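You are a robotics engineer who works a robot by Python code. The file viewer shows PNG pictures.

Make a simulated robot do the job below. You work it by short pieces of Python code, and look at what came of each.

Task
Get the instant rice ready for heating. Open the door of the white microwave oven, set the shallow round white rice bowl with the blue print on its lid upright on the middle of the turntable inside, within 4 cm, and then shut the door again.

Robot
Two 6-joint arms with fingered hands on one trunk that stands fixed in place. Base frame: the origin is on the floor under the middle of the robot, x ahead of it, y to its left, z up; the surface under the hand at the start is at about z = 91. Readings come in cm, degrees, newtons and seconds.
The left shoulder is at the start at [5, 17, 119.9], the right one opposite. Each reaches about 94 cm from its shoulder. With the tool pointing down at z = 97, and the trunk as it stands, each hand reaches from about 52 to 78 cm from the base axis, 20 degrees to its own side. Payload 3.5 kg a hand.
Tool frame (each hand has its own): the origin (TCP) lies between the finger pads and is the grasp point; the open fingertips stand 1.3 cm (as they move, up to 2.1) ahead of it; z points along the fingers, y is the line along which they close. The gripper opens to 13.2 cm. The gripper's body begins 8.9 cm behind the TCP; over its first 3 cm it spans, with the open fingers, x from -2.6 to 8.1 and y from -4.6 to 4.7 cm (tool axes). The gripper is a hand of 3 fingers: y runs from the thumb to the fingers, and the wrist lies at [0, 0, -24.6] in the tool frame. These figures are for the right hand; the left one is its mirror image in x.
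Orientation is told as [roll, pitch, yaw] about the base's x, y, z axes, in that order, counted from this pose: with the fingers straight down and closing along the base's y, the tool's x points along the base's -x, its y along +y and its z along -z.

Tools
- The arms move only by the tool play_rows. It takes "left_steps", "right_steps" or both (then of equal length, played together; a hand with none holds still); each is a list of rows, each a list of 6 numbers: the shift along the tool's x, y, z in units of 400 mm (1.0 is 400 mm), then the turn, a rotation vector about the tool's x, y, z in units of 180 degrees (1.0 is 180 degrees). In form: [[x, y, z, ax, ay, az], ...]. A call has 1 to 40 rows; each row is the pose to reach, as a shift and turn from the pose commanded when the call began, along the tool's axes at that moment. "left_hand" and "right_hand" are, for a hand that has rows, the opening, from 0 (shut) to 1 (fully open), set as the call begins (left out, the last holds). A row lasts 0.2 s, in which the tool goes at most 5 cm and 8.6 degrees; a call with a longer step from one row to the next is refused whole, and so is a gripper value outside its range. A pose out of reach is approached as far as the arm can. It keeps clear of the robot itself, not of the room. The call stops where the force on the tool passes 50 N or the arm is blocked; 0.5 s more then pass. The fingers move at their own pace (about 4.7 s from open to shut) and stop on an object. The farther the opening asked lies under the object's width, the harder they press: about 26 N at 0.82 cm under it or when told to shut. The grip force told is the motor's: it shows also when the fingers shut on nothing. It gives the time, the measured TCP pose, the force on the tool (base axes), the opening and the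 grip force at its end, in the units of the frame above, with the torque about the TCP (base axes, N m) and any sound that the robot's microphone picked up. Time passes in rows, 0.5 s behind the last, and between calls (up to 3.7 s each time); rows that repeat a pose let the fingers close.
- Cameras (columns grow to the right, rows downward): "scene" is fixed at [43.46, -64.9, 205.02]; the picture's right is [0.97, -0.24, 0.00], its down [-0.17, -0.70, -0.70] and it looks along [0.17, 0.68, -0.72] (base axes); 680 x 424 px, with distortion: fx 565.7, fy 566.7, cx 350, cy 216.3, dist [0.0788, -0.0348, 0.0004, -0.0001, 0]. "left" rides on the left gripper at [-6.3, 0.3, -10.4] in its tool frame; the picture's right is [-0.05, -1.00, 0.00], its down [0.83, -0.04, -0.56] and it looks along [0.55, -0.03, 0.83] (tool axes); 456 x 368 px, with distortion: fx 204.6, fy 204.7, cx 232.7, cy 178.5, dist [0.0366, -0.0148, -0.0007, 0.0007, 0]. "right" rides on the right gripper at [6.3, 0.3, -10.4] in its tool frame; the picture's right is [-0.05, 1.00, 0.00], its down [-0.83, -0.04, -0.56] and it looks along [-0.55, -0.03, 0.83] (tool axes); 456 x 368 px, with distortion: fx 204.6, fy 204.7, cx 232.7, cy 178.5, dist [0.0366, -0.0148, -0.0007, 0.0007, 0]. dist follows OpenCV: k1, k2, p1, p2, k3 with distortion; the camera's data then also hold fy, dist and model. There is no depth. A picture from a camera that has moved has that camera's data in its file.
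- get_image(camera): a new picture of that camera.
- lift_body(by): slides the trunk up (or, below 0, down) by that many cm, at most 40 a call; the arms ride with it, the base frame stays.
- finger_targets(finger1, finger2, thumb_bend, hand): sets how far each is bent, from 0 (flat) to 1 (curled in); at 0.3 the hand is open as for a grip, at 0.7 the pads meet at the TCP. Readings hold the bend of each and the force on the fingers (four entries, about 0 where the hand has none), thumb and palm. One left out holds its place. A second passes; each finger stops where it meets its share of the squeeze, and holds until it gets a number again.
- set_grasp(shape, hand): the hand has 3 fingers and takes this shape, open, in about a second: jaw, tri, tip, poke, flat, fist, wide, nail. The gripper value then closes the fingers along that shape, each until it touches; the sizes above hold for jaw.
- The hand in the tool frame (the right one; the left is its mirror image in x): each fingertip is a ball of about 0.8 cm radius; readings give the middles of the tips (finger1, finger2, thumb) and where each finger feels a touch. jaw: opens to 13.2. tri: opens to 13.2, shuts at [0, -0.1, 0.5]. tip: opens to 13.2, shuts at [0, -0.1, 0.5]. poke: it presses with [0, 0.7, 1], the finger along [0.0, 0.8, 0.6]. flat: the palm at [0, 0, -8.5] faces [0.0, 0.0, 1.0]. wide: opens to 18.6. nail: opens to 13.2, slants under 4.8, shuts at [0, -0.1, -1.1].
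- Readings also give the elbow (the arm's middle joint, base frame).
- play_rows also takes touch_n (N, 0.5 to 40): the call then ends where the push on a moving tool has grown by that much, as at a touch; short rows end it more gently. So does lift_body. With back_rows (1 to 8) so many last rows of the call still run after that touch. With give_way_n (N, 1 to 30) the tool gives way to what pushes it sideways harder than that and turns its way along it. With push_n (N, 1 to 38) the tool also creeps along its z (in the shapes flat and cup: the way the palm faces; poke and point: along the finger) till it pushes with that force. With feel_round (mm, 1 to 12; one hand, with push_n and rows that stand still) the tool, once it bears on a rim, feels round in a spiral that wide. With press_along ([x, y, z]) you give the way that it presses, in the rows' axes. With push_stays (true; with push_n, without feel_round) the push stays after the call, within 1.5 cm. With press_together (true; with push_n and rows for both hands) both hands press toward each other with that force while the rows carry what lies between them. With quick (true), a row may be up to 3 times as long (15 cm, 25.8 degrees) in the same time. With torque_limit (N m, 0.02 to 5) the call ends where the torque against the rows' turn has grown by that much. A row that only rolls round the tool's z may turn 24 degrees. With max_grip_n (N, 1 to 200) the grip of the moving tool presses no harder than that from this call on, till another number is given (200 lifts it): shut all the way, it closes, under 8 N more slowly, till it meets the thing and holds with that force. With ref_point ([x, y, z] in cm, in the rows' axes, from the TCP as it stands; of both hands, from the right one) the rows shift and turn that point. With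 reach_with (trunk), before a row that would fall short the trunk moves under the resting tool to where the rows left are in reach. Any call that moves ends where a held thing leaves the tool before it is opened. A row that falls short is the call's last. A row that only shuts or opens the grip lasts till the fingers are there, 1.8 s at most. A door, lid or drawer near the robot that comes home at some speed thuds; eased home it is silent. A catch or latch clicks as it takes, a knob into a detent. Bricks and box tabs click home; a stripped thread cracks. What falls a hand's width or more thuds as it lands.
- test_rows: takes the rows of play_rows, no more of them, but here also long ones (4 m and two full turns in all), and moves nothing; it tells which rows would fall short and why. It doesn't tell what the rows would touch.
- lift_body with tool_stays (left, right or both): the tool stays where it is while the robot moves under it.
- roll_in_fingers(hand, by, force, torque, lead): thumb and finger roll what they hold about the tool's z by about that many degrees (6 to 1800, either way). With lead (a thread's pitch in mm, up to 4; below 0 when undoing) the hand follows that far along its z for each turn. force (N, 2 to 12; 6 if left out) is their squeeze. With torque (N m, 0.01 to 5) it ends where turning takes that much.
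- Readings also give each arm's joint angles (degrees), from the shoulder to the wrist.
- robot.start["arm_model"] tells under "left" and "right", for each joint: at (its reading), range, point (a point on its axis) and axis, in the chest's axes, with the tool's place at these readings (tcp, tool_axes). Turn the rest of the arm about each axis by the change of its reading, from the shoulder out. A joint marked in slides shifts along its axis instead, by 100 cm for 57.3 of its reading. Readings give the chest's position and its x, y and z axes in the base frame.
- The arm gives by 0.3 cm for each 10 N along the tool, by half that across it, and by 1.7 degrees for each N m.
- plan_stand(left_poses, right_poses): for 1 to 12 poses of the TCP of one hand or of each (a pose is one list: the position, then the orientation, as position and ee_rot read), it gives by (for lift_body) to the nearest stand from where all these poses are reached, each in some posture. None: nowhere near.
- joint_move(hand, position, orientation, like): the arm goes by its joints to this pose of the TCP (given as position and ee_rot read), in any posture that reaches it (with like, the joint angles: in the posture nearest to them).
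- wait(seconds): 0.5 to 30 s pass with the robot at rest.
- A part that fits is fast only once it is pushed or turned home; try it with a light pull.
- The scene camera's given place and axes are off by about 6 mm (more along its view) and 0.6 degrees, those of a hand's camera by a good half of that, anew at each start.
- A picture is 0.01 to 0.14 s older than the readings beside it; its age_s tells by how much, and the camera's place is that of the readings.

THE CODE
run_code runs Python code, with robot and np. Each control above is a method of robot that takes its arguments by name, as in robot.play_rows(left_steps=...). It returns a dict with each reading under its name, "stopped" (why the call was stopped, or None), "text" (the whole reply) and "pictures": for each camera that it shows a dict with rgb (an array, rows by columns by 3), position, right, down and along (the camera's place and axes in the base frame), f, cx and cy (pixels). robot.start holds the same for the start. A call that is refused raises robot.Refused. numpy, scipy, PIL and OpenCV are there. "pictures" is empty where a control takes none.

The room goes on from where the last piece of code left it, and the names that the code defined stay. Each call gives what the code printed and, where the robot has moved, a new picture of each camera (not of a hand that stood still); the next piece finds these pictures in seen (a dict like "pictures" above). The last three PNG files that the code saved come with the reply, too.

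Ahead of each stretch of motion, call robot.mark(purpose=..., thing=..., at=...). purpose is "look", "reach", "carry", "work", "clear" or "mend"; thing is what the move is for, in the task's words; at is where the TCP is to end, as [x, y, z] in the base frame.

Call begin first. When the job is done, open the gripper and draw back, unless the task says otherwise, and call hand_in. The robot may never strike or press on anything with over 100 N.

Request:
begin()

```text
The code runs in /workdir/runs/start0.
clock: 0.0
left_position: [37.69, 48.85, 114.79]
left_ee_rot: [0.0, 0.0, 0.0]
left_ft_force: [-0.3, -0.2, -0.1]
left_ft_torque: [0.02, 0.02, -0.01]
left_gripper_width: 13.2
left_grip_force: 0.1
left_shape: jaw
left_bend: [0.3, 0.3, 0.3]
left_finger forces: [0.0, 0.0, 0.0, 0.1, 0.1, 0.1]
left_fingertips: [[-1.17, 7.4, 0.5], [1.21, 7.34, 0.56], [0.05, -7.57, 0.39]]
left_joint angles: [44.2, 113.2, 0.0, 4.4, 0.0, -113.2, 45.9]
left_elbow: [31.19, 42.24, 135.39]
right_position: [53.87, -2.04, 114.65]
right_ee_rot: [0.1, -0.1, 0.0]
right_ft_force: [-0.1, 0.6, -0.1]
right_ft_torque: [0.03, -0.02, 0.0]
right_gripper_width: 13.15
right_grip_force: 0.1
right_shape: jaw
right_bend: [0.3, 0.3, 0.3]
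right_finger forces: [0.0, 0.0, 0.1, 0.0, 0.0, 0.0]
right_fingertips: [[1.26, 7.4, 0.52], [-1.23, 7.36, 0.53], [-0.06, -7.49, 0.43]]
right_joint angles: [-16.9, 111.0, 0.0, 7.2, 0.0, -110.9, -73.1]
right_elbow: [44.67, -4.66, 135.98]
trunk travel left (down, up): [-68.4, 2.6]
chest position: [-0.02, 0.13, 119.8]
chest axes: [[1.0, 0.0004, 0.0001], [-0.0004, 1.0, -0.0005], [-0.0001, 0.0005, 1.0]]
at 0 s; pictures: scene, right, left
```

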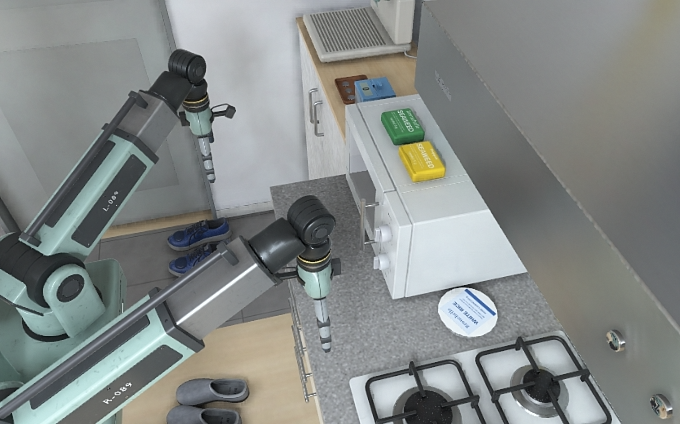

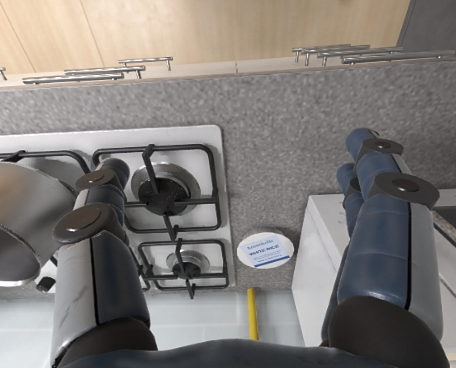

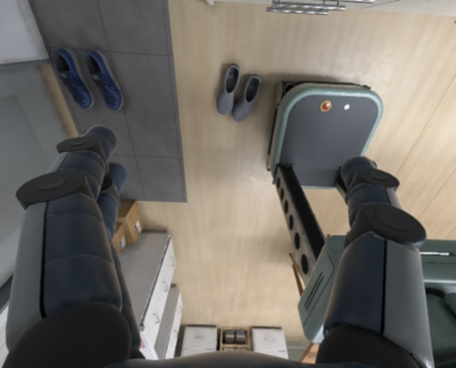

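```python
import cv2, json
from PIL import Image
S=robot.start
print(S.keys())
for k,v in S['pictures'].items():
    print(k,{a:b for a,b in v.items() if a!='rgb'})
print(S['arm_model'])
def up(img,name,s=3,box=None):
    im=Image.fromarray(np.asarray(img).astype('uint8'))
    if box: im=im.crop(box)
    im=im.resize((int(im.width*s),int(im.height*s)),Image.BICUBIC); im.save(name)
up(S['pictures']['scene']['rgb'],'s.png',2.5)
up(S['pictures']['scene']['rgb'],'s2.png',5,(320,70,560,350))
up(S['pictures']['right']['rgb'],'r.png',3)
```

```text
dict_keys(['stopped', 'text', 'clock', 'left_position', 'left_ee_rot', 'left_ft_force', 'left_ft_torque', 'left_gripper_width', 'left_grip_force', 'left_shape', 'left_bend', 'left_finger forces', 'left_fingertips', 'left_joint angles', 'left_elbow', 'right_position', 'right_ee_rot', 'right_ft_force', 'right_ft_torque', 'right_gripper_width', 'right_grip_force', 'right_shape', 'right_bend', 'right_finger forces', 'right_fingertips', 'right_joint angles', 'right_elbow', 'trunk travel left (down, up)', 'chest position', 'chest axes', 'pictures', 'arm_model'])
scene {'position': array([ 43.46, -64.9 , 205.02]), 'right': array([ 0.9698, -0.2439,  0.    ]), 'down': array([-0.1749, -0.6954, -0.697 ]), 'along': array([ 0.17  ,  0.676 , -0.7171]), 'f': 565.7, 'cx': 350.0, 'cy': 216.3, 'fy': 566.7, 'dist': array([ 0.0788, -0.0348,  0.0004, -0.0001,  0.    ]), 'model': 'radial', 'age_s': 0.088}
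right {'position': array([ 47.45,  -1.85, 125.07]), 'right': array([5.310e-02, 9.986e-01, 3.000e-04]), 'down': array([ 0.8302, -0.0443,  0.5557]), 'along': array([ 0.5549, -0.0291, -0.8314]), 'f': 204.6, 'cx': 232.7, 'cy': 178.5, 'fy': 204.7, 'dist': array([ 0.0366, -0.0148, -0.0007,  0.0007,  0.    ]), 'model': 'radial', 'age_s': 0.031}
left {'position': array([ 43.89,  49.18, 125.08]), 'right': array([ 0.0525, -0.9986, -0.002 ]), 'down': array([-0.8304, -0.0448,  0.5554]), 'along': array([-0.5547, -0.0275, -0.8316]), 'f': 204.6, 'cx': 232.7, 'cy': 178.5, 'fy': 204.7, 'dist': array([ 0.0366, -0.0148, -0.0007,  0.0007,  0.    ]), 'model': 'radial', 'age_s': 0.014}
{'left': {'at': [44.17, 113.25, 0.01, 4.38, -0.01, -113.24, 45.85], 'range': [[-107.0, 107.0], [38.0, 138.0], [0.0, 0.0], [0.0, 16.0], [-164.0, 164.0], [-115.0, 115.0], [-172.0, 172.0]], 'point': [[5.01, 16.94, -12.92], [5.01, 16.94, 0.08], [24.78, 36.14, 11.93], [31.13, 42.3, 15.74], [31.13, 42.3, 15.74], [37.72, 48.7, 19.69], [37.72, 48.71, 13.19]], 'axis': [[0.0001, -0.0005, 1.0], [0.6968, -0.7173, -0.0004], [0.0, 0.0, 0.0], [0.6591, 0.64, 0.395], [-0.6591, -0.64, -0.395], [0.6968, -0.7172, -0.0006], [0.0001, -0.0008, 1.0]], 'slides': [False, False, False, True, False, False, False], 'tcp': [37.72, 48.72, -4.95], 'tool_axes': [[-1.0, -0.0005, 0.0001], [-0.0005, 1.0, 0.0008], [-0.0001, 0.0008, -1.0]]}, 'right': {'at': [-16.92, 111.05, 0.0, 7.25, -0.03, -110.95, -73.1], 'range': [[-107.0, 107.0], [38.0, 138.0], [0.0, 0.0], [0.0, 16.0], [-164.0, 164.0], [-115.0, 115.0], [-172.0, 172.0]], 'point': [[5.01, -17.06, -12.94], [5.01, -17.06, 0.06], [31.79, -8.92, 10.84], [44.88, -4.94, 16.1], [44.88, -4.94, 16.1], [53.81, -2.23, 19.69], [53.82, -2.23, 13.19]], 'axis': [[-0.0001, 0.0005, -1.0], [0.2911, -0.9567, -0.0005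], [0.0, 0.0, 0.0], [0.8929, 0.2714, 0.3592], [0.8929, 0.2714, 0.3592], [0.2909, -0.9568, 0.0], [0.0018, 0.0005, -1.0]], 'slides': [False, False, False, True, False, False, False], 'tcp': [53.85, -2.22, -4.94], 'tool_axes': [[-1.0, -0.0001, -0.0018], [-0.0001, 1.0, 0.0005], [0.0018, 0.0005, -1.0]]}}
at 0 s; pictures: s.png, s2.png, r.png
```

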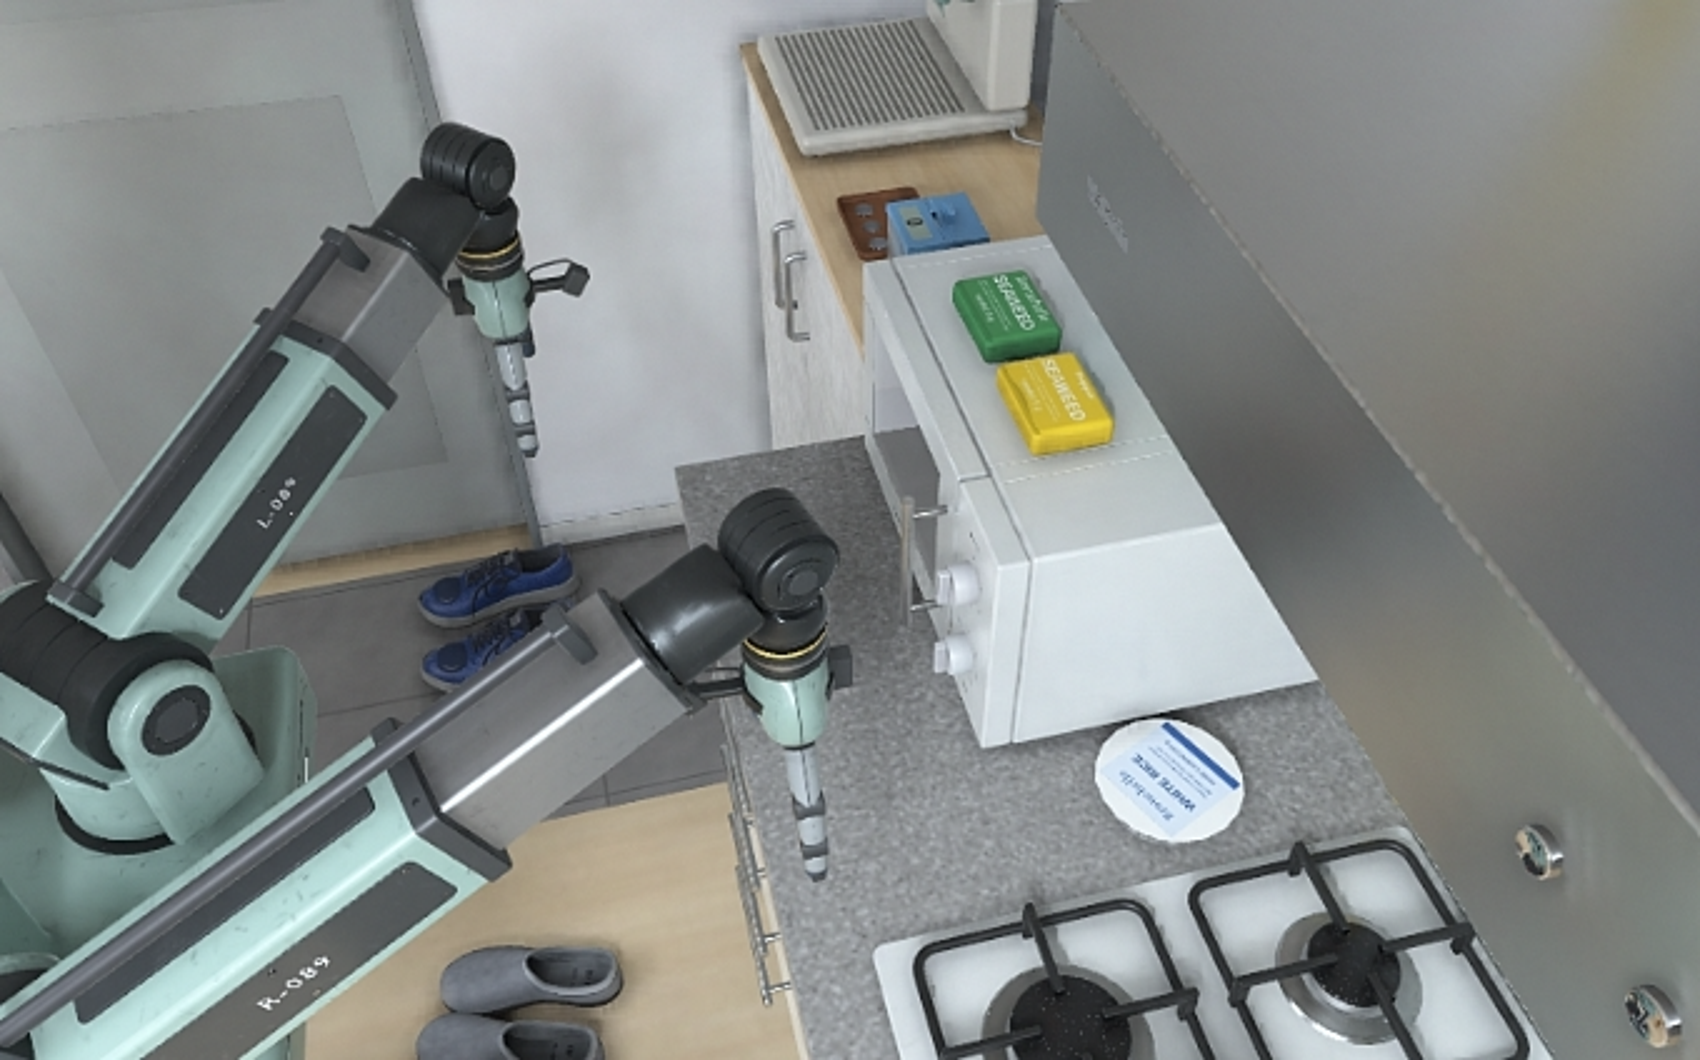

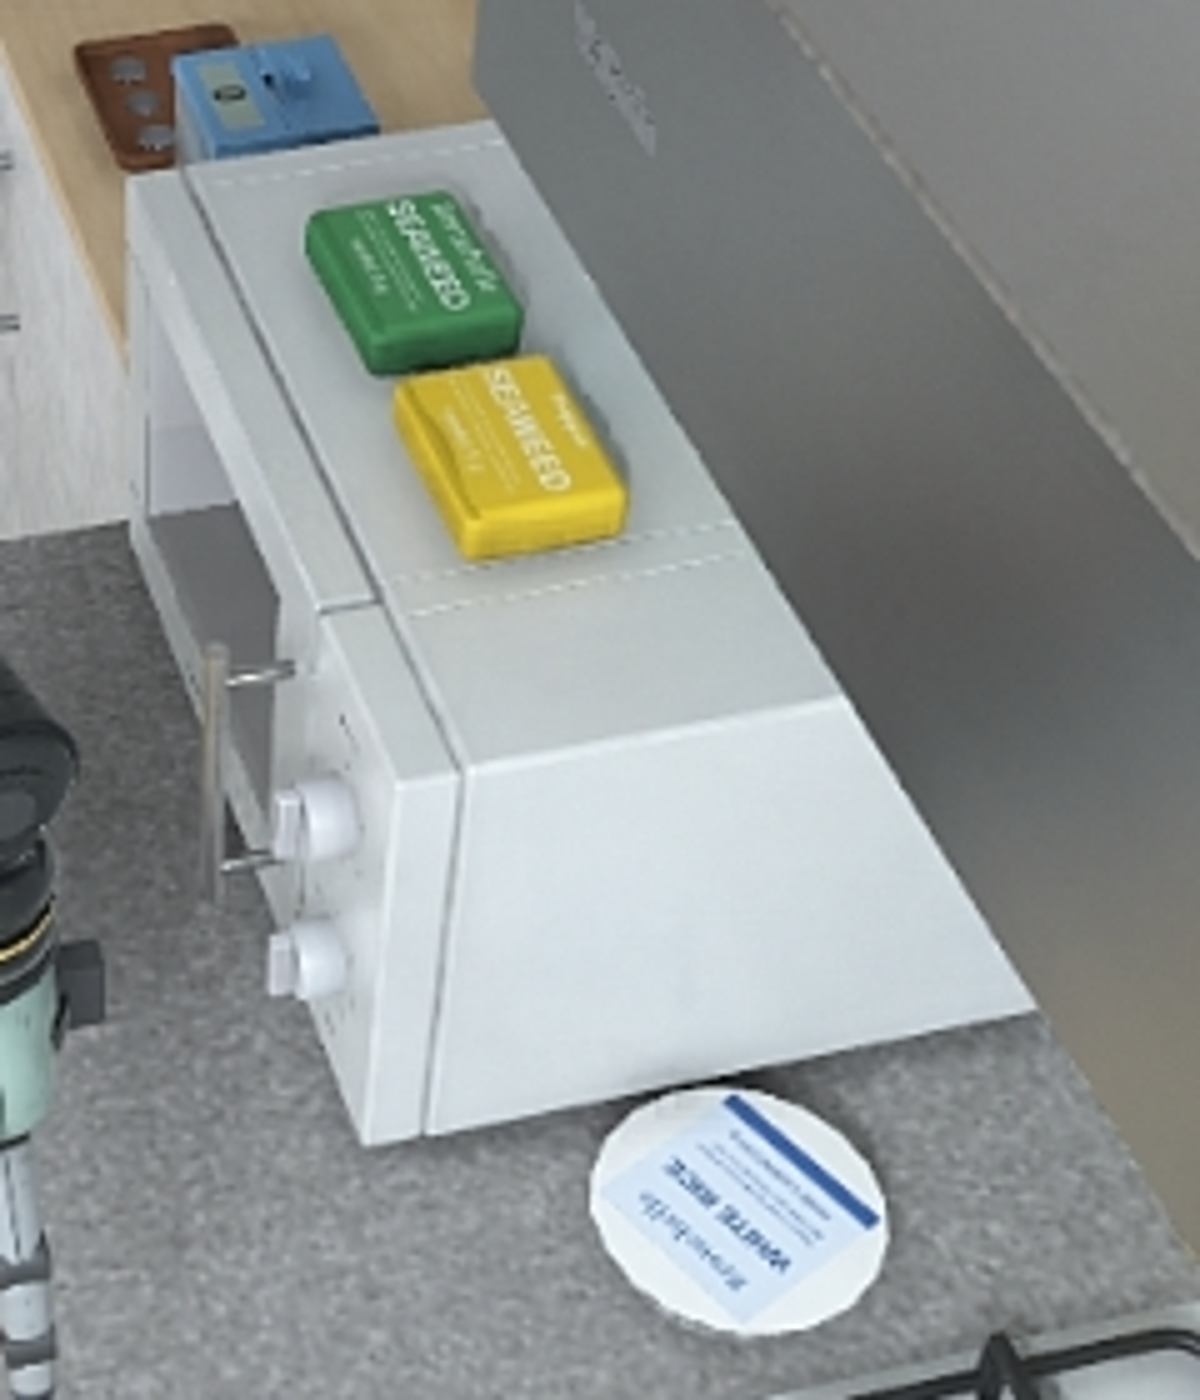

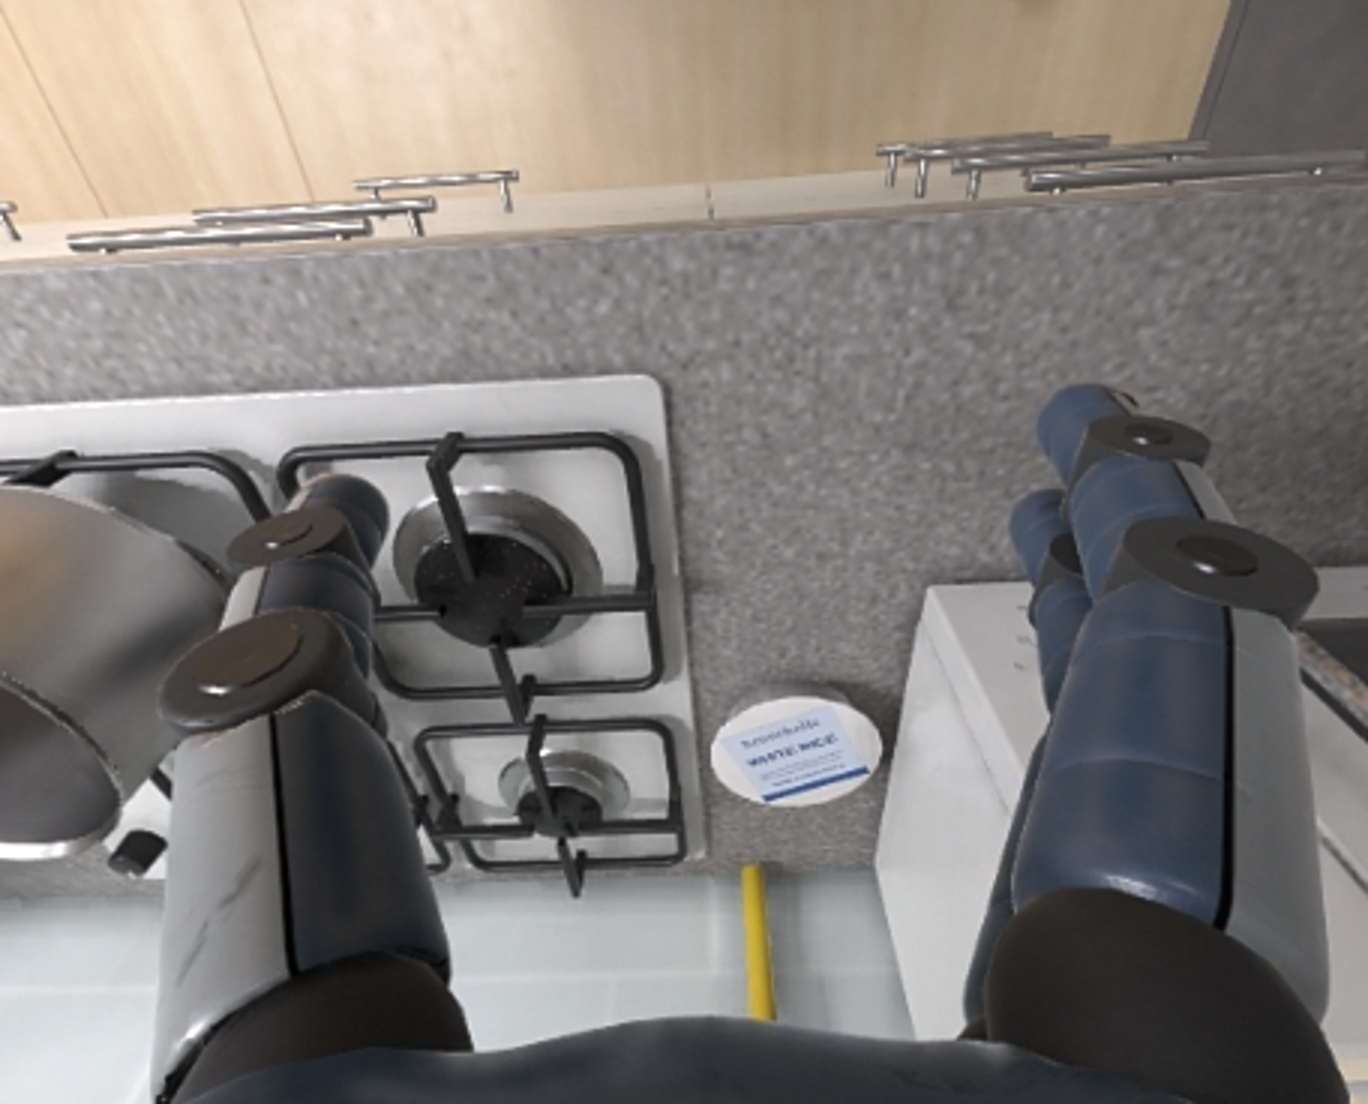

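```python
from scipy.spatial.transform import Rotation as Rot
np.set_printoptions(precision=2,suppress=True,linewidth=160)
def ray(c,u,v):
    K=np.array([[c['f'],0,c['cx']],[0,c['fy'],c['cy']],[0,0,1]])
    p=cv2.undistortPoints(np.array([[[u,v]]],float),K,np.array(c['dist']))[0,0]
    d=p[0]*np.array(c['right'])+p[1]*np.array(c['down'])+np.array(c['along'])
    return np.array(c['position'],float),d/np.linalg.norm(d)
def hit(c,u,v,val,ax=2):
    o,d=ray(c,u,v); return o+d*(val-o[ax])/d[ax]
def proj(c,P):
    P=np.atleast_2d(np.array(P,float))-np.array(c['position'])
    Q=np.stack([P@c['right'],P@c['down'],P@c['along']],1)
    K=np.array([[c['f'],0,c['cx']],[0,c['fy'],c['cy']],[0,0,1]])
    return cv2.projectPoints(Q,np.zeros(3),np.zeros(3),K,np.array(c['dist']))[0][:,0]
def tri(*obs):
    A=np.zeros((3,3));b=np.zeros(3);rs=[]
    for c,u,v in obs:
        o,d=ray(c,u,v);M=np.eye(3)-np.outer(d,d);A+=M;b+=M@o;rs.append((o,M))
    p=np.linalg.solve(A,b)
    return p,[round(float(np.linalg.norm(M@(p-o))),2) for o,M in rs]
sc=S['pictures']['scene'];rc=S['pictures']['right']
def s2(u,v): return (320+(u+.5)/5-.5,70+(v+.5)/5-.5)
def r3(u,v): return ((u+.5)/3-.5,(v+.5)/3-.5)
def s25(u,v): return ((u+.5)/2.5-.5,(v+.5)/2.5-.5)
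print('mw bottom corner',tri((sc,*s2(366,1145)),(rc,*r3(928,587))))
print('bowl centre',tri((sc,*s2(739,1210)),(rc,*r3(796,752))))
print('blue1',tri((sc,*s2(733,1094)),(rc,*r3(869,773))))
print('blue2',tri((sc,*s2(881,1218)),(rc,*r3(765,803))))
print('hob corner',tri((sc,*s25(875,945)),(rc,*r3(660,377))))
print('hob corner2',tri((sc,*s25(1406,827)),(rc,*r3(706,862))))
for n,p in dict(ctr_corner=s25(676,467),ctr_edge=s25(800,1020),ctr_l=s25(860,437)).items(): print(n,hit(sc,*p,91))
print('edge',hit(rc,*r3(700,222),91),hit(rc,*r3(100,262),91),hit(rc,*r3(1300,186),91))
print('wall',hit(rc,*r3(800,870),91))
for z in (94,95,96):
  print(z,[hit(sc,*s2(*p),z) for p in [(590,1200),(888,1225),(730,1087),(755,1335)]])
  print(z,[hit(rc,*r3(*p),z) for p in [(711,755),(882,745),(795,696),(797,807)]])
```

```text
mw bottom corner (array([73.42, 11.64, 93.03]), [0.28, 0.28])
bowl centre (array([89.16,  3.44, 93.68]), [0.28, 0.28])
blue1 (array([91.09,  9.22, 94.46]), [0.22, 0.22])
blue2 (array([95.1 ,  1.03, 94.23]), [0.19, 0.19])
hob corner (array([58.85, -4.82, 90.8 ]), [0.42, 0.42])
hob corner2 (array([109.66,  -4.78,  90.92]), [0.44, 0.44])
ctr_corner [50.57 60.24 91.  ]
ctr_edge [ 50.66 -10.17  91.  ]
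ctr_l [72.94 60.13 91.  ]
edge [51.54 -2.01 91.  ] [ 51.94 -32.44  91.  ] [51.75 26.5  91.  ]
wall [112.11   5.15  91.  ]
94 [array([82.31,  5.12, 94.  ]), array([95.24,  0.52, 94.  ]), array([91.2,  9.7, 94. ]), array([86.95, -3.51, 94.  ])]
94 [array([89.09, -3.1 , 94.  ]), array([88.5 , 10.28, 94.  ]), array([82.62,  3.34, 94.  ]), array([96.4 ,  3.94, 94.  ])]
95 [array([81.96,  4.49, 95.  ]), array([94.77, -0.07, 95.  ]), array([90.77,  9.03, 95.  ]), array([86.56, -4.06, 95.  ])]
95 [array([87.75, -3.06, 95.  ]), array([87.18,  9.89, 95.  ]), array([81.49,  3.18, 95.  ]), array([94.82,  3.75, 95.  ])]
96 [array([81.61,  3.86, 96.  ]), array([94.31, -0.66, 96.  ]), array([90.34,  8.36, 96.  ]), array([86.17, -4.62, 96.  ])]
96 [array([86.41, -3.02, 96.  ]), array([85.86,  9.5 , 96.  ]), array([80.36,  3.01, 96.  ]), array([93.25,  3.56, 96.  ])]
at 0 s; pictures: none, as the robot has not moved
```

```python
for xf in (73.0,73.4):
  print(xf)
  for n,p in dict(br=(366,1145),tr=(397,782),tl=(127,177),bl=(131,545),seam=(319,612),post_top=(292,667),post_bot=(280,857),win_tl=(148,280),win_bl=(148,520),knob1=(335,820),knob2=(325,955)).items(): print(n,hit(sc,*s2(*p),xf,0))
for n,p in dict(br=(366,1145),tr=(397,782),seamtop=(464,772),seambot=(424,1136),backbot=(1035,1008),backtop=(842,698)).items(): print(n,hit(sc,*s2(*p),11.7,1))
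for y in (25,26,27,28):
  print(y,[hit(sc,*s2(*p),y,1) for p in [(216,648),(210,900),(225,680),(292,667),(220,866)]])
ims=[robot.get_image(camera='scene')['pictures']['scene']['rgb'].astype(float) for i in range(4)]
m=np.mean(ims,0)
up(m,'s2.png',10,(340,170,420,305))
up(rc['rgb'],'r.png',8,(225,180,456,300))
```

```text
73.0
br [73.  10.6 94.1]
tr [ 73.    10.79 119.21]
tl [ 73.    58.01 117.39]
bl [73.   57.72 91.43]
seam [ 73.    22.11 118.54]
post_top [ 73.    25.58 111.82]
post_bot [73.   26.   97.97]
win_tl [ 73.    53.43 113.99]
win_bl [73.   53.51 97.03]
knob1 [ 73.    18.12 109.1 ]
knob2 [73.   18.23 99.31]
73.4
br [73.4  11.62 92.6 ]
tr [ 73.4   11.81 118.05]
tl [ 73.4   59.68 116.2 ]
bl [73.4  59.38 89.89]
seam [ 73.4   23.29 117.37]
post_top [ 73.4   26.8  110.55]
post_bot [73.4  27.23 96.52]
win_tl [ 73.4   55.03 112.76]
win_bl [73.4  55.11 95.57]
knob1 [ 73.4   19.24 107.8 ]
knob2 [73.4  19.36 97.88]
br [73.43 11.7  92.48]
tr [ 73.36  11.7  118.17]
seamtop [ 76.33  11.7  118.02]
seambot [76.4  11.7  92.22]
backbot [108.57  11.7   92.47]
backtop [ 93.39  11.7  118.26]
25 [array([ 69.1 ,  25.  , 114.52]), array([69.08, 25.  , 96.87]), array([ 69.57,  25.  , 112.34]), array([ 72.81,  25.  , 112.41]), array([69.56, 25.  , 99.32])]
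26 [array([ 69.39,  26.  , 113.51]), array([69.37, 26.  , 95.67]), array([ 69.86,  26.  , 111.31]), array([ 73.14,  26.  , 111.38]), array([69.85, 26.  , 98.15])]
27 [array([ 69.67,  27.  , 112.51]), array([69.65, 27.  , 94.47]), array([ 70.15,  27.  , 110.28]), array([ 73.46,  27.  , 110.35]), array([70.14, 27.  , 96.97])]
28 [array([ 69.96,  28.  , 111.5 ]), array([69.94, 28.  , 93.27]), array([ 70.44,  28.  , 109.25]), array([ 73.79,  28.  , 109.32]), array([70.43, 28.  , 95.79])]
at 0 s; pictures: s2.png, r.png
```

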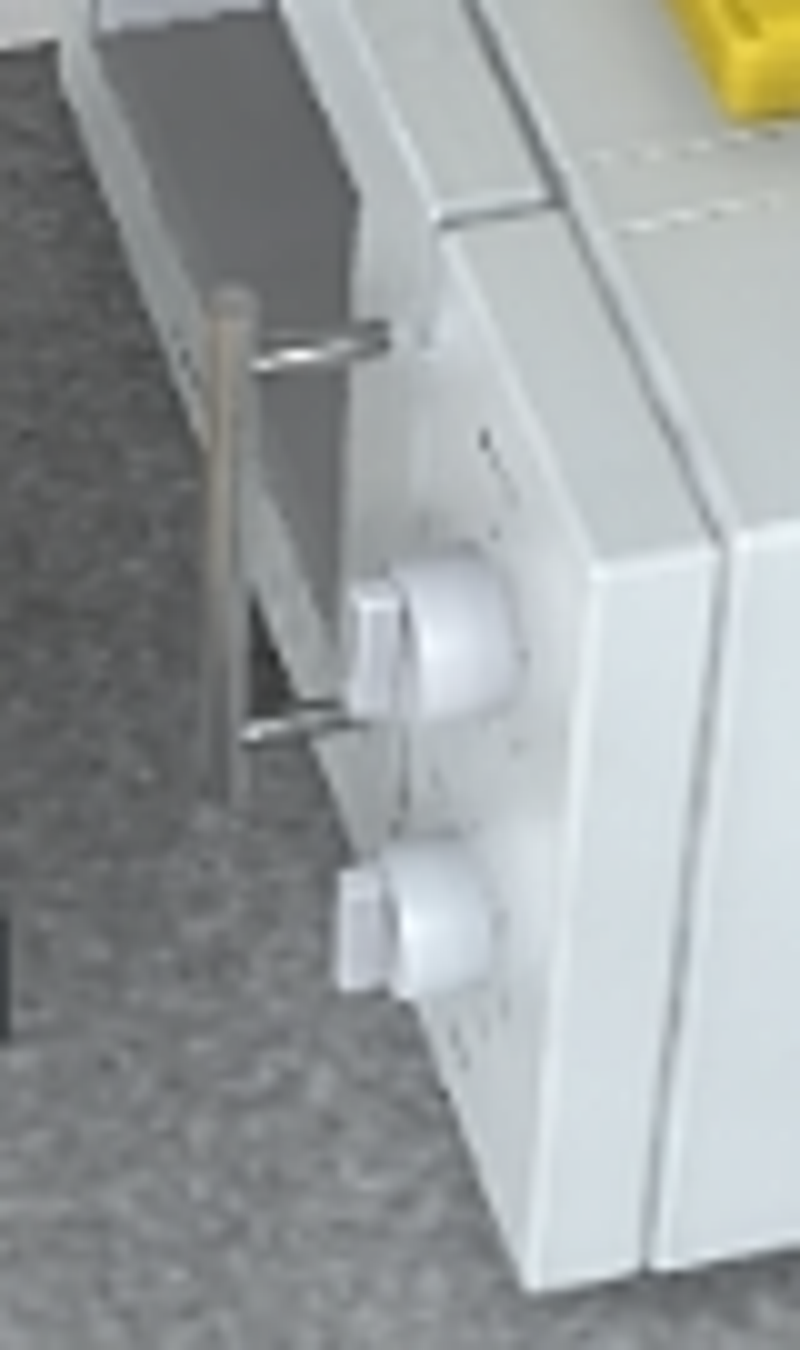

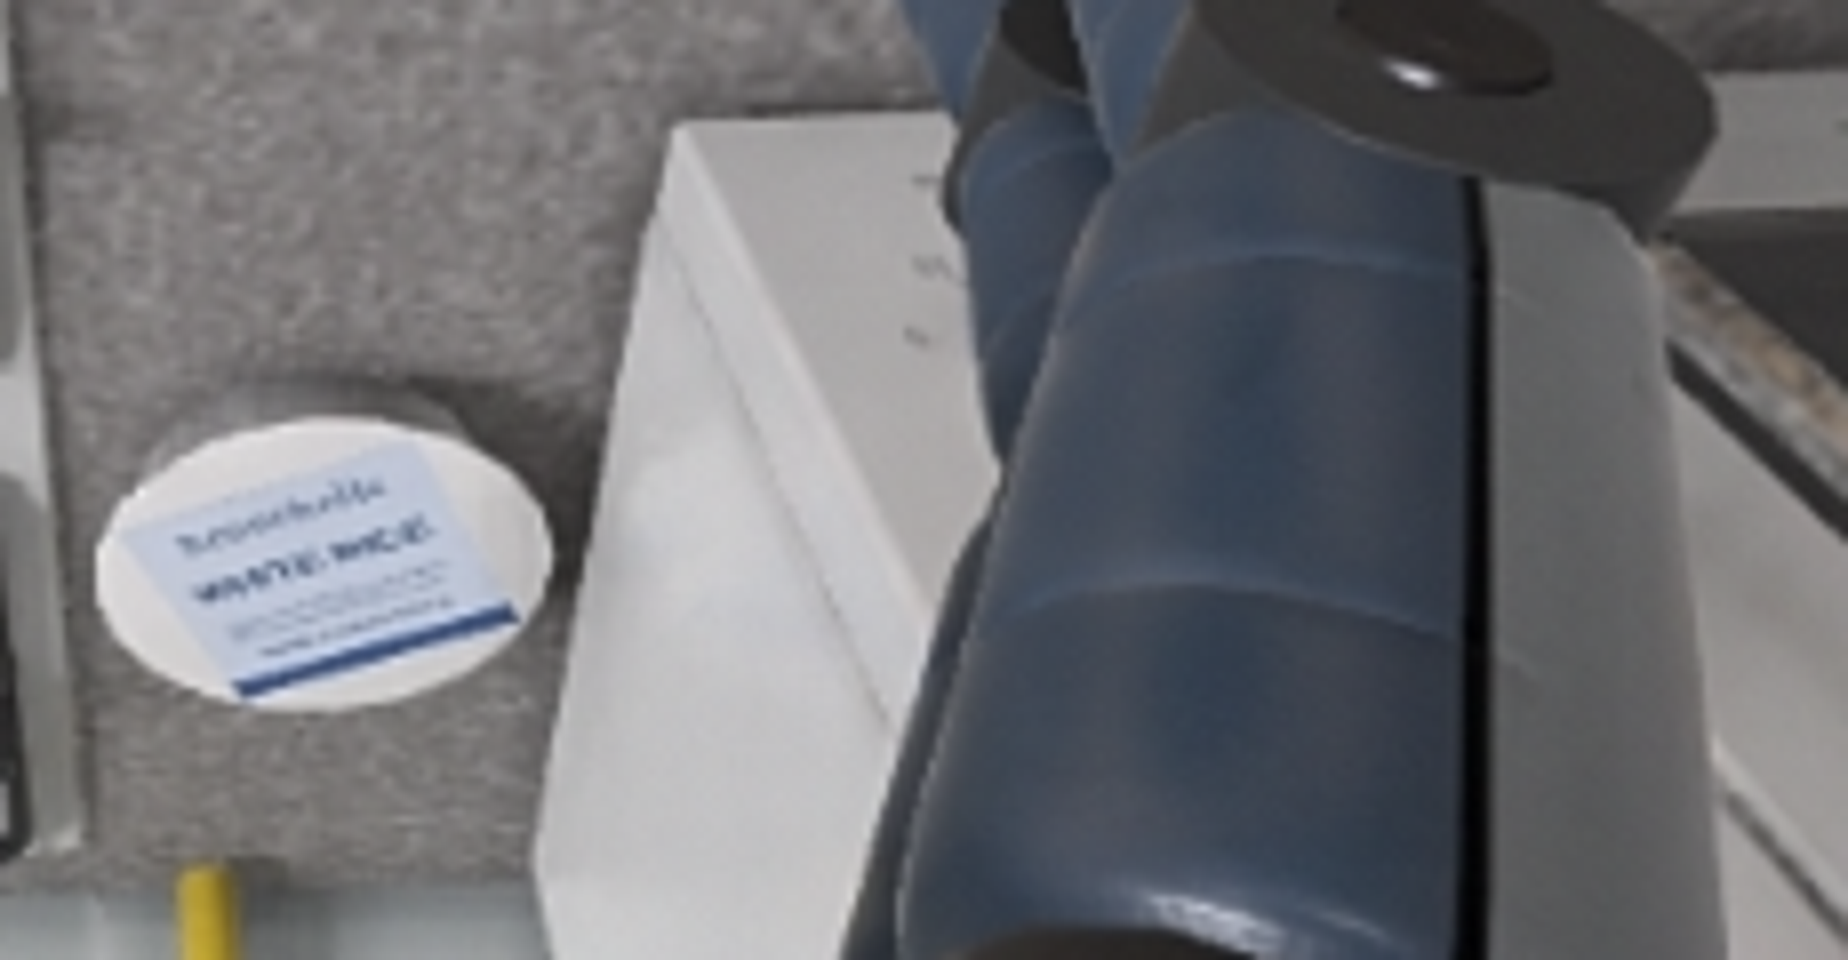

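```python
from scipy.interpolate import PchipInterpolator, CubicSpline
R0=np.diag([-1.,1,-1])
def Rrpy(r): return Rot.from_euler('xyz',r,degrees=True).as_matrix()@R0
def Rhp(h,p,roll=0):  # heading, pitch below level, roll about the level heading axis
    return (Rot.from_euler('z',h,degrees=True)*Rot.from_euler('x',roll,degrees=True)*Rot.from_euler('y',p-90,degrees=True)).as_matrix()@R0
def rpy(R): return Rot.from_matrix(R@R0.T).as_euler('xyz',degrees=True)
def ik(P,R,side='left',sz=119.9):
    sh=np.array([5,17.06 if side=='left' else -16.94,sz]);W=np.array(P)-24.63*R[:,2];d=W-sh;L=np.linalg.norm(d);a=d/L
    yaw=np.degrees(np.arctan2(a[1],a[0]));el=np.degrees(np.arcsin(a[2]))
    l=np.cross([0,0,1],a);l/=np.linalg.norm(l);u=np.cross(a,l)
    z=R[:,2];bend=np.degrees(np.arccos(z@a));roll=np.degrees(np.arctan2(z@l,-z@u))
    return np.array([L,yaw,el,bend,roll,*W])
cmd={s:(np.array(S[s+'_position'],float),Rrpy(S[s+'_ee_rot'])) for s in('left','right')}
def rows(side,poses,base=None):
    P0,Ra=base or cmd[side]
    return [[float(x) for x in (*(Ra.T@(np.array(P)-P0)/40),*(Rot.from_matrix(Ra.T@R).as_rotvec()/np.pi))] for P,R in poses]
def path(wps,n=None,v=3.0,w=6.0,ease=True):
    # wps: [x,y,z,heading,pitch]; smooth curve through them
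    W=np.array(wps,float)
    d=np.maximum(np.linalg.norm(np.diff(W[:,:3],axis=0),axis=1)/v,np.linalg.norm(np.diff(W[:,3:],axis=0),axis=1)/w)
    t=np.r_[0,np.cumsum(d)];f=PchipInterpolator(t,W)
    n=n or int(np.ceil(t[-1]))+(3 if ease else 0)
    k=np.arange(n)+.5
    sp=np.minimum(1,np.minimum(k,n-k)/3) if ease else np.ones(n)
    s=np.cumsum(sp)/sp.sum()*t[-1]
    return [(q[:3],Rhp(*q[3:])) for q in f(s)]
last=S
def show(r,side='left'):
    print('stopped:',r['stopped'])
    for k in r:
        if k.startswith(side) or k in('clock','chest position') or 'sound' in k: print(' ',k,r[k])
def play(left=None,right=None,**kw):
    global last
    a={}
    if left: a['left_steps']=rows('left',left)
    if right: a['right_steps']=rows('right',right)
    r=robot.play_rows(**a,**kw);last=r
    for s,p in(('left',left),('right',right)):
        if p:
            if r['stopped'] or 'give_way_n' in kw or 'push_n' in kw: cmd[s]=(np.array(r[s+'_position'],float),Rrpy(r[s+'_ee_rot']))
            else: cmd[s]=(np.array(p[-1][0],float),p[-1][1])
    print(r['text']);return r
def Rz2(a):
    a=np.radians(a);return np.array([[np.cos(a),-np.sin(a)],[np.sin(a),np.cos(a)]])
H=np.array([74.,57]);B=np.array([69.3,25.5])
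for p in (30,35,40):
  print(p)
  for th,h in [(0,-10),(10,-22),(20,-31),(30,-37),(40,-38),(50,-38),(60,-38),(70,-38),(80,-38)]:
    b=H+Rz2(-th)@(B-H);print(th,h,b,ik([*b,107],Rhp(h,p)))
pre=np.array([*B,107])-7*Rhp(-12,35)[:,2]
print(pre,ik(pre,Rhp(-12,35)))
```

```text
30
0 -10 [69.3 25.5] [ 44.97  15.67  -0.75  38.09 -37.45  48.29  29.2  119.31]
10 -22 [63.9  26.79] [ 42.96  24.37  -0.78  52.82 -51.88  44.12  34.79 119.31]
20 -31 [58.81 29.01] [ 42.29  32.84  -0.79  67.13 -57.53  40.53  39.99 119.31]
30 -37 [54.18 32.07] [ 42.53  40.9   -0.79  79.14 -59.57  37.14  44.91 119.31]
40 -38 [50.15 35.89] [ 42.72  48.43  -0.78  86.52 -59.99  33.34  49.02 119.31]
50 -38 [46.85 40.35] [ 44.21  55.49  -0.76  92.65 -59.92  30.04  53.48 119.31]
60 -38 [44.37 45.32] [ 47.15  61.41  -0.71  97.78 -59.58  27.56  58.45 119.31]
70 -38 [42.79 50.64] [ 51.21  65.81  -0.65 101.6  -59.15  25.98  63.78 119.31]
80 -38 [42.16 56.16] [ 56.06  68.71  -0.6  104.11 -58.79  25.35  69.29 119.31]
35
0 -10 [69.3 25.5] [ 46.02  15.05   1.53  43.4  -30.31  49.43  29.   121.13]
10 -22 [63.9  26.79] [ 43.77  23.28   1.61  55.94 -44.63  45.19  34.35 121.13]
20 -31 [58.81 29.01] [ 42.82  31.46   1.64  68.76 -51.19  41.52  39.4  121.13]
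30 -37 [54.18 32.07] [ 42.8   39.39   1.64  79.85 -53.98  38.07  44.21 121.13]
40 -38 [50.15 35.89] [ 42.82  46.89   1.64  86.76 -54.81  34.25  48.31 121.13]
50 -38 [46.85 40.35] [ 44.16  54.     1.59  92.55 -55.03  30.95  52.77 121.13]
60 -38 [44.37 45.32] [ 46.98  60.02   1.5   97.42 -54.89  28.47  57.74 121.13]
70 -38 [42.79 50.64] [ 50.96  64.55   1.38 101.06 -54.56  26.89  63.06 121.13]
80 -38 [42.16 56.16] [ 55.75  67.57   1.26 103.44 -54.22  26.26  68.58 121.13]
40
0 -10 [69.3 25.5] [ 47.29  14.37   3.55  48.96 -24.78  50.72  28.78 122.83]
10 -22 [63.9  26.79] [ 44.78  22.09   3.75  59.54 -38.19  46.41  33.86 122.83]
20 -31 [58.81 29.01] [ 43.53  29.93   3.86  70.85 -45.13  42.64  38.72 122.83]
30 -37 [54.18 32.07] [ 43.21  37.7    3.89  80.91 -48.44  39.11  43.43 122.83]
40 -38 [50.15 35.89] [ 43.04  45.15   3.91  87.29 -49.59  35.28  47.51 122.83]
50 -38 [46.85 40.35] [ 44.22  52.3    3.8   92.67 -50.07  31.98  51.97 122.83]
60 -38 [44.37 45.32] [ 46.89  58.43   3.58  97.23 -50.11  29.5   56.94 122.83]
70 -38 [42.79 50.64] [ 50.76  63.11   3.31 100.63 -49.89  27.92  62.26 122.83]
80 -38 [42.16 56.16] [ 55.48  66.27   3.03 102.86 -49.6   27.29  67.77 122.83]
[ 63.69  26.69 111.02] [ 41.67  19.54   7.23  51.65 -33.12  43.96  30.89 125.14]
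at 0 s; pictures: none, as the robot has not moved
```

```python
pre=np.array([62.6,27.6,111.8])
P=path([[*cmd['left'][0],0,90],[*pre,-19,35]])
print(len(P));print(np.array([ik(*p) for p in P])[:,:5])
t=robot.test_rows(left_steps=rows('left',P));print(t['text'])
```

```text
14
[[ 49.39  43.89  23.22 112.62  -0.63]
 [ 48.77  42.98  23.31 110.9   -2.48]
 [ 47.76  41.45  23.31 107.83  -5.47]
 [ 46.62  39.63  23.05 103.82  -8.9 ]
 [ 45.56  37.82  22.49  99.47 -12.2 ]
 [ 44.59  36.    21.61  94.78 -15.41]
 [ 43.75  34.18  20.39  89.77 -18.6 ]
 [ 43.06  32.35  18.83  84.48 -21.85]
 [ 42.54  30.51  16.93  78.95 -25.26]
 [ 42.23  28.66  14.73  73.28 -28.96]
 [ 42.16  26.78  12.25  67.55 -33.09]
 [ 42.31  25.21  10.01  62.84 -37.01]
 [ 42.5   24.26   8.61  60.08 -39.62]
 [ 42.58  23.95   8.14  59.18 -40.53]]
every row is in reach
left fingertips at the last pose, as now bent (base frame): [[66.1, 34.2, 112.5], [64.8, 34.6, 110.6], [60.5, 20.3, 111.6]]
at 0 s; pictures: scene
```

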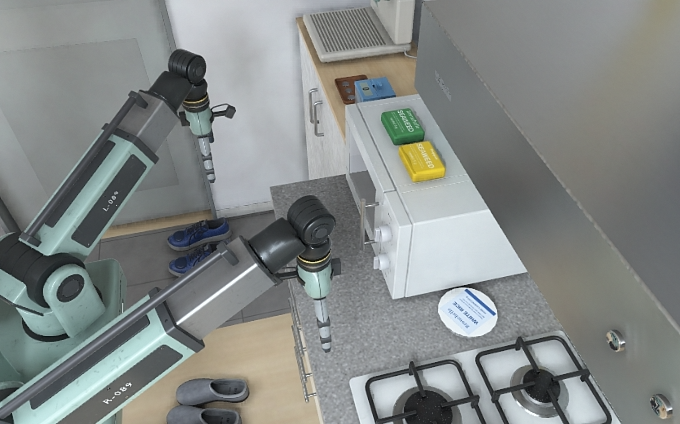

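```python
robot.mark(purpose='reach',thing='door handle of the white microwave oven',at=[69.6,25.5,107])
r=play(left=P,left_hand=0.35)
print(r['pictures'].keys())
l1=robot.get_image(camera='left')['pictures']['left'];up(l1['rgb'],'l.png',3)
```

```text
clock: 3.9
left_position: [62.63, 27.57, 111.7]
left_ee_rot: [-0.1, -54.8, -18.8]
left_ft_force: [0.0, -0.5, 0.2]
left_ft_torque: [-0.02, -0.02, 0.01]
left_gripper_width: 4.63
left_grip_force: 0.0
left_shape: jaw
left_bend: [0.56, 0.56, 0.56]
left_finger forces: [0.0, 0.0, 0.0, 0.1, 0.0, 0.0]
left_fingertips: [[-1.18, 3.08, 0.5], [1.19, 3.2, 0.57], [-0.03, -3.22, 0.35]]
left_joint angles: [23.8, 98.3, 0.0, 0.4, 40.1, -59.3, 38.7]
left_elbow: [34.45, 30.09, 124.89]
right_position: [53.75, -2.19, 114.79]
right_ee_rot: [0.0, -0.1, 0.0]
right_ft_force: [0.0, 0.0, 0.7]
right_ft_torque: [0.0, -0.01, 0.04]
right_gripper_width: 13.15
right_grip_force: 0.0
right_shape: jaw
right_bend: [0.3, 0.3, 0.3]
right_finger forces: [0.0, 0.0, 0.1, 0.0, 0.1, 0.1]
right_fingertips: [[1.26, 7.4, 0.52], [-1.23, 7.36, 0.53], [-0.06, -7.49, 0.43]]
right_joint angles: [-16.9, 111.1, 0.0, 7.2, -0.1, -111.0, -73.1]
right_elbow: [45.01, -4.74, 135.89]
left joints allow a turn about the tool's z of: [210.0, -130.0]
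trunk travel left (down, up): [-68.4, 2.6]
chest position: [-0.01, 0.11, 119.8]
chest axes: [[1.0, 0.0, 0.0], [0.0, 1.0, -0.0004], [0.0, 0.0004, 1.0]]
dict_keys([])
at 4 s; pictures: scene, left, l.png
```

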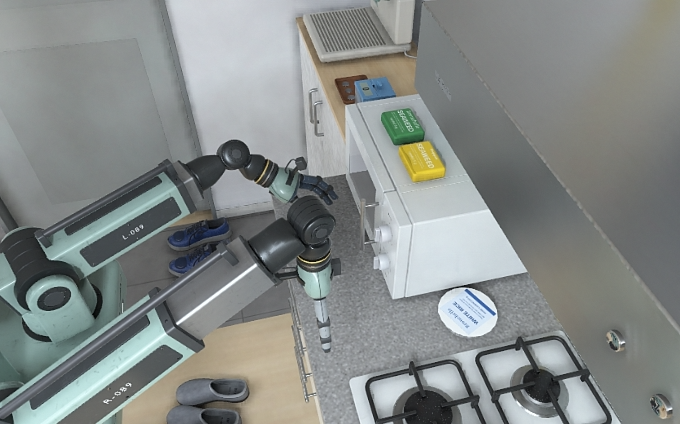

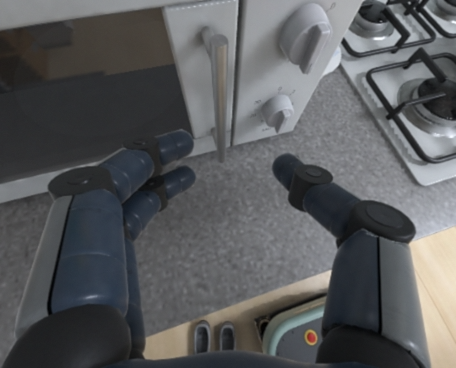

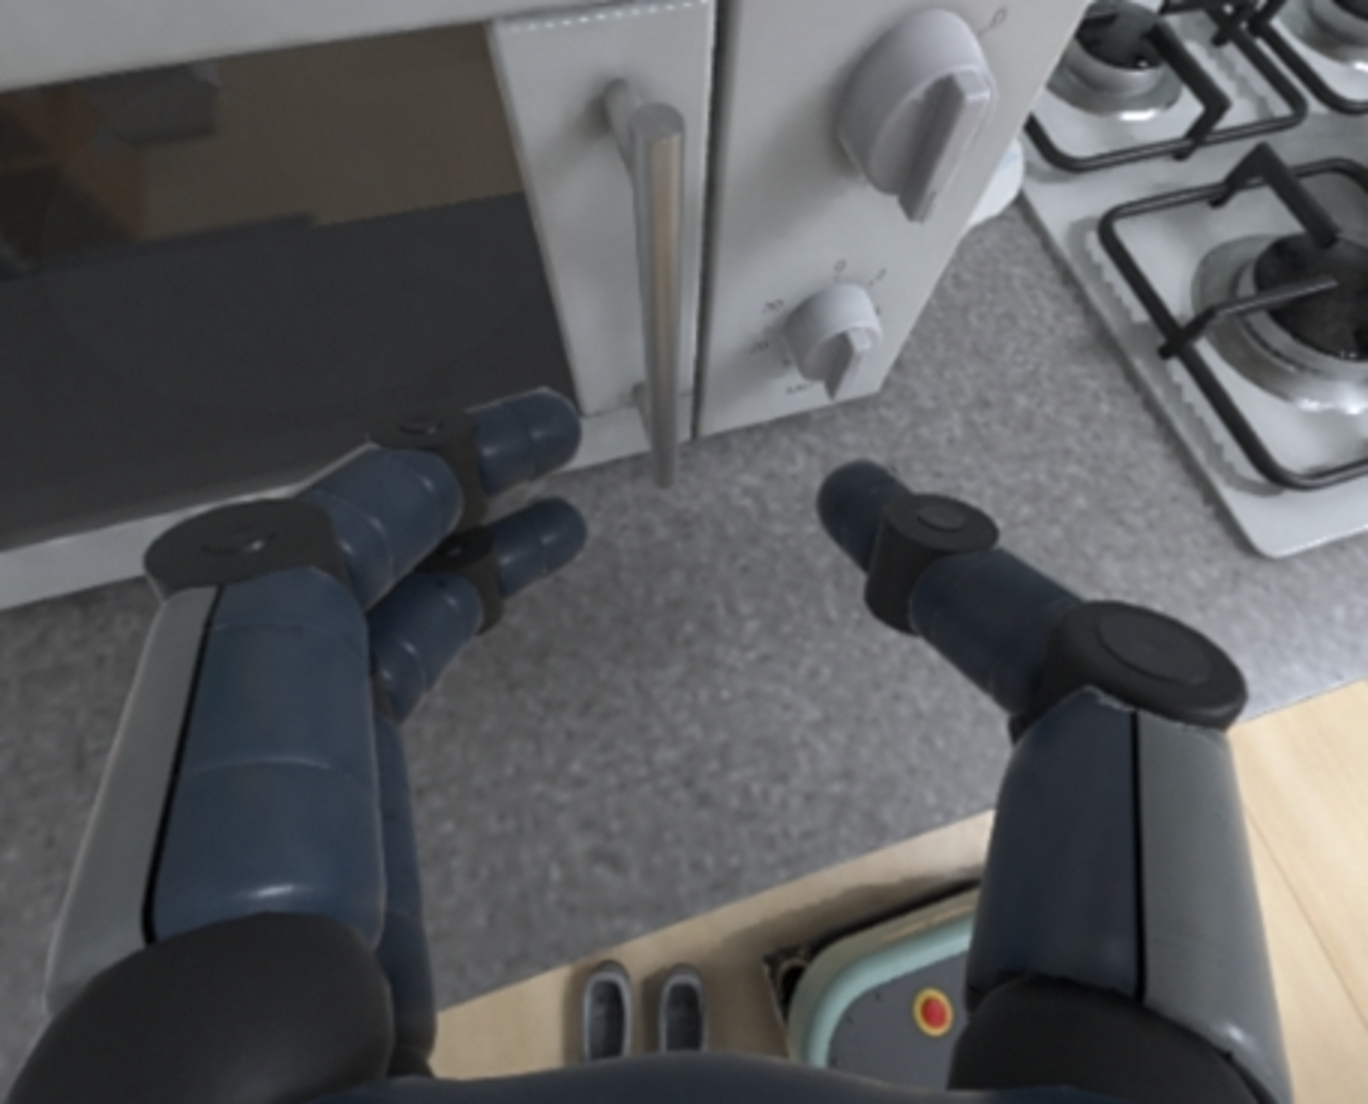

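```python
print('bar top',tri((sc,*s2(216,648)),(l1,*r3(657,120))))
print('bar bot',tri((sc,*s2(210,900)),(l1,*r3(665,480))))
print('post base',tri((sc,*s2(292,667)),(l1,*r3(618,97))))
print('corner',tri((sc,*s2(366,1145)),(l1,*r3(880,392))), tri((rc,*r3(928,587)),(l1,*r3(880,392))))
print('knob1 tip top',tri((sc,*s2(279,795)),(l1,*r3(977,90))))
print('hob corner',tri((rc,*r3(660,377)),(l1,*r3(1268,556))),hit(l1,*r3(1268,556),91.3))
for p in [(880,392),(695,440),(600,462),(0,610)]: print(hit(l1,*r3(*p),92.3))
print('edge',hit(l1,*r3(450,1005),91),hit(l1,*r3(990,808),91),hit(l1,*r3(1360,680),91))
print(proj(l1,[[69.3,25.5,114],[69.3,25.5,96]])*3)
# finger joints in the tool frame
Pm=np.array(r['left_position']);Rm=Rrpy(r['left_ee_rot'])
def intool(c,u,v,x,Pm,Rm):
    o,d=ray(c,u,v);o=Rm.T@(o-Pm);d=Rm.T@d;return o+d*(x-o[0])/d[0]
for n,p,x in [('ftip',(542,430),-1.2),('fdip',(422,427),-2.2),('fpip',(238,540),-2.3),('ttip',(858,498),0),('tdip',(940,515),-1),('tpip',(1150,645),-1.1)]: print(n,intool(l1,*r3(*p),x,Pm,Rm))
```

```text
bar top (array([ 69.65,  26.09, 113.99]), [0.5, 0.5])
bar bot (array([70.01, 25.91, 96.31]), [0.8, 0.8])
post base (array([ 73.37,  26.05, 111.96]), [0.54, 0.54])
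corner (array([73.99, 11.87, 92.62]), [0.59, 0.59]) (array([74.29, 12.06, 92.7 ]), [0.29, 0.29])
knob1 tip top (array([ 70.53,  17.73, 112.53]), [0.63, 0.63])
hob corner (array([59.14, -4.68, 91.97]), [0.26, 0.26]) [59.4  -5.59 91.3 ]
[74.82 11.67 92.3 ]
[74.74 23.19 92.3 ]
[74.84 28.69 92.3 ]
[74.8 57.9 92.3]
edge [52.35 40.78 91.  ] [52.26 15.22 91.  ] [52.09 -6.4  91.  ]
[[704.81 149.63]
 [684.18 507.58]]
ftip [-1.2   3.22  0.97]
fdip [-2.2   4.51 -1.34]
fpip [-2.3   5.23 -4.71]
ttip [ 0.   -3.35  0.93]
tdip [-1.   -4.08 -1.31]
tpip [-1.1  -5.69 -4.52]
at 4 s; pictures: none, as the robot has not moved
```

```python
B=np.array([69.9,25.9])
G=np.array([*(B+0.7*Rz2(-13)@[1,0]),107])
P=path([[*cmd['left'][0],-19,35],[*G,-13,35]],v=1.8)
r=play(left=P,touch_n=8)
if not r['stopped']:
    r=play(left=[cmd['left']]*2,left_hand=0.0)
l2=robot.get_image(camera='left')['pictures']['left'];up(l2['rgb'],'l.png',3)
```

```text
clock: 8.5
left_position: [70.62, 25.74, 107.12]
left_ee_rot: [-0.1, -55.0, -13.1]
left_ft_force: [0.0, 0.6, 0.3]
left_ft_torque: [0.0, 0.02, 0.0]
left_gripper_width: 4.63
left_grip_force: 0.1
left_shape: jaw
left_bend: [0.56, 0.56, 0.56]
left_finger forces: [0.1, 0.0, 0.0, 0.0, 0.1, 0.1]
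left_fingertips: [[-1.18, 3.08, 0.5], [1.19, 3.2, 0.57], [-0.03, -3.22, 0.35]]
left_joint angles: [16.1, 91.7, 0.0, 3.4, 34.0, -45.8, 47.1]
left_elbow: [41.47, 27.5, 121.0]
right_position: [53.76, -2.19, 114.79]
right_ee_rot: [0.0, -0.1, 0.0]
right_ft_force: [0.0, 0.3, -0.2]
right_ft_torque: [0.02, -0.03, -0.02]
right_gripper_width: 13.15
right_grip_force: 0.0
right_shape: jaw
right_bend: [0.3, 0.3, 0.3]
right_finger forces: [0.1, 0.0, 0.0, 0.1, 0.0, 0.0]
right_fingertips: [[1.26, 7.4, 0.52], [-1.23, 7.36, 0.53], [-0.06, -7.49, 0.43]]
right_joint angles: [-16.9, 111.1, 0.0, 7.2, -0.1, -111.0, -73.1]
right_elbow: [45.01, -4.74, 135.89]
left joints allow a turn about the tool's z of: [220.0, -120.0]
trunk travel left (down, up): [-68.4, 2.6]
chest position: [-0.0, 0.11, 119.8]
chest axes: [[1.0, 0.0, -0.0001], [0.0, 1.0, -0.0003], [0.0001, 0.0003, 1.0]]
clock: 11.4
left_position: [70.82, 25.73, 107.02]
left_ee_rot: [0.1, -54.8, -13.2]
left_ft_force: [2.7, 0.3, -0.5]
left_mean force: [0.7, 0.58, 0.01]
left_ft_torque: [0.16, 0.06, -0.02]
left_gripper_width: 0.3
left_grip_force: 26.0
left_shape: jaw
left_bend: [0.72, 0.66, 0.72]
left_finger forces: [9.0, 14.2, 0.1, 0.1, 20.3, 0.0]
left_fingertips: [[-1.1, 0.31, 0.4], [1.18, 1.57, 0.41], [0.03, -0.55, 0.29]]
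left_touch: [[-0.88, 0.61, -0.36], [1.28, 1.0, 0.38], [0.1, -0.19, 0.03]]
left_joint angles: [16.0, 91.7, 0.0, 3.4, 33.8, -45.8, 47.2]
left_elbow: [41.55, 27.36, 121.05]
right_position: [53.8, -2.19, 114.77]
right_ee_rot: [0.0, -0.1, 0.0]
right_ft_force: [0.8, 0.2, -0.6]
right_mean force: [-0.1, 0.11, 0.0]
right_ft_torque: [0.0, -0.05, -0.01]
right_gripper_width: 13.15
right_grip_force: 0.1
right_shape: jaw
right_bend: [0.3, 0.3, 0.3]
right_finger forces: [0.0, 0.0, 0.0, 0.0, 0.0, 0.1]
right_fingertips: [[1.26, 7.4, 0.52], [-1.23, 7.36, 0.53], [-0.06, -7.49, 0.43]]
right_joint angles: [-16.9, 111.1, 0.0, 7.2, -0.1, -111.0, -73.1]
right_elbow: [45.01, -4.74, 135.89]
left joints allow a turn about the tool's z of: [220.0, -120.0]
trunk travel left (down, up): [-68.4, 2.6]
chest position: [0.1, 0.06, 119.76]
chest axes: [[1.0, 0.0, -0.0005], [0.0, 1.0, -0.0003], [0.0005, 0.0003, 1.0]]
at 11 s; pictures: scene, left, l.png
```

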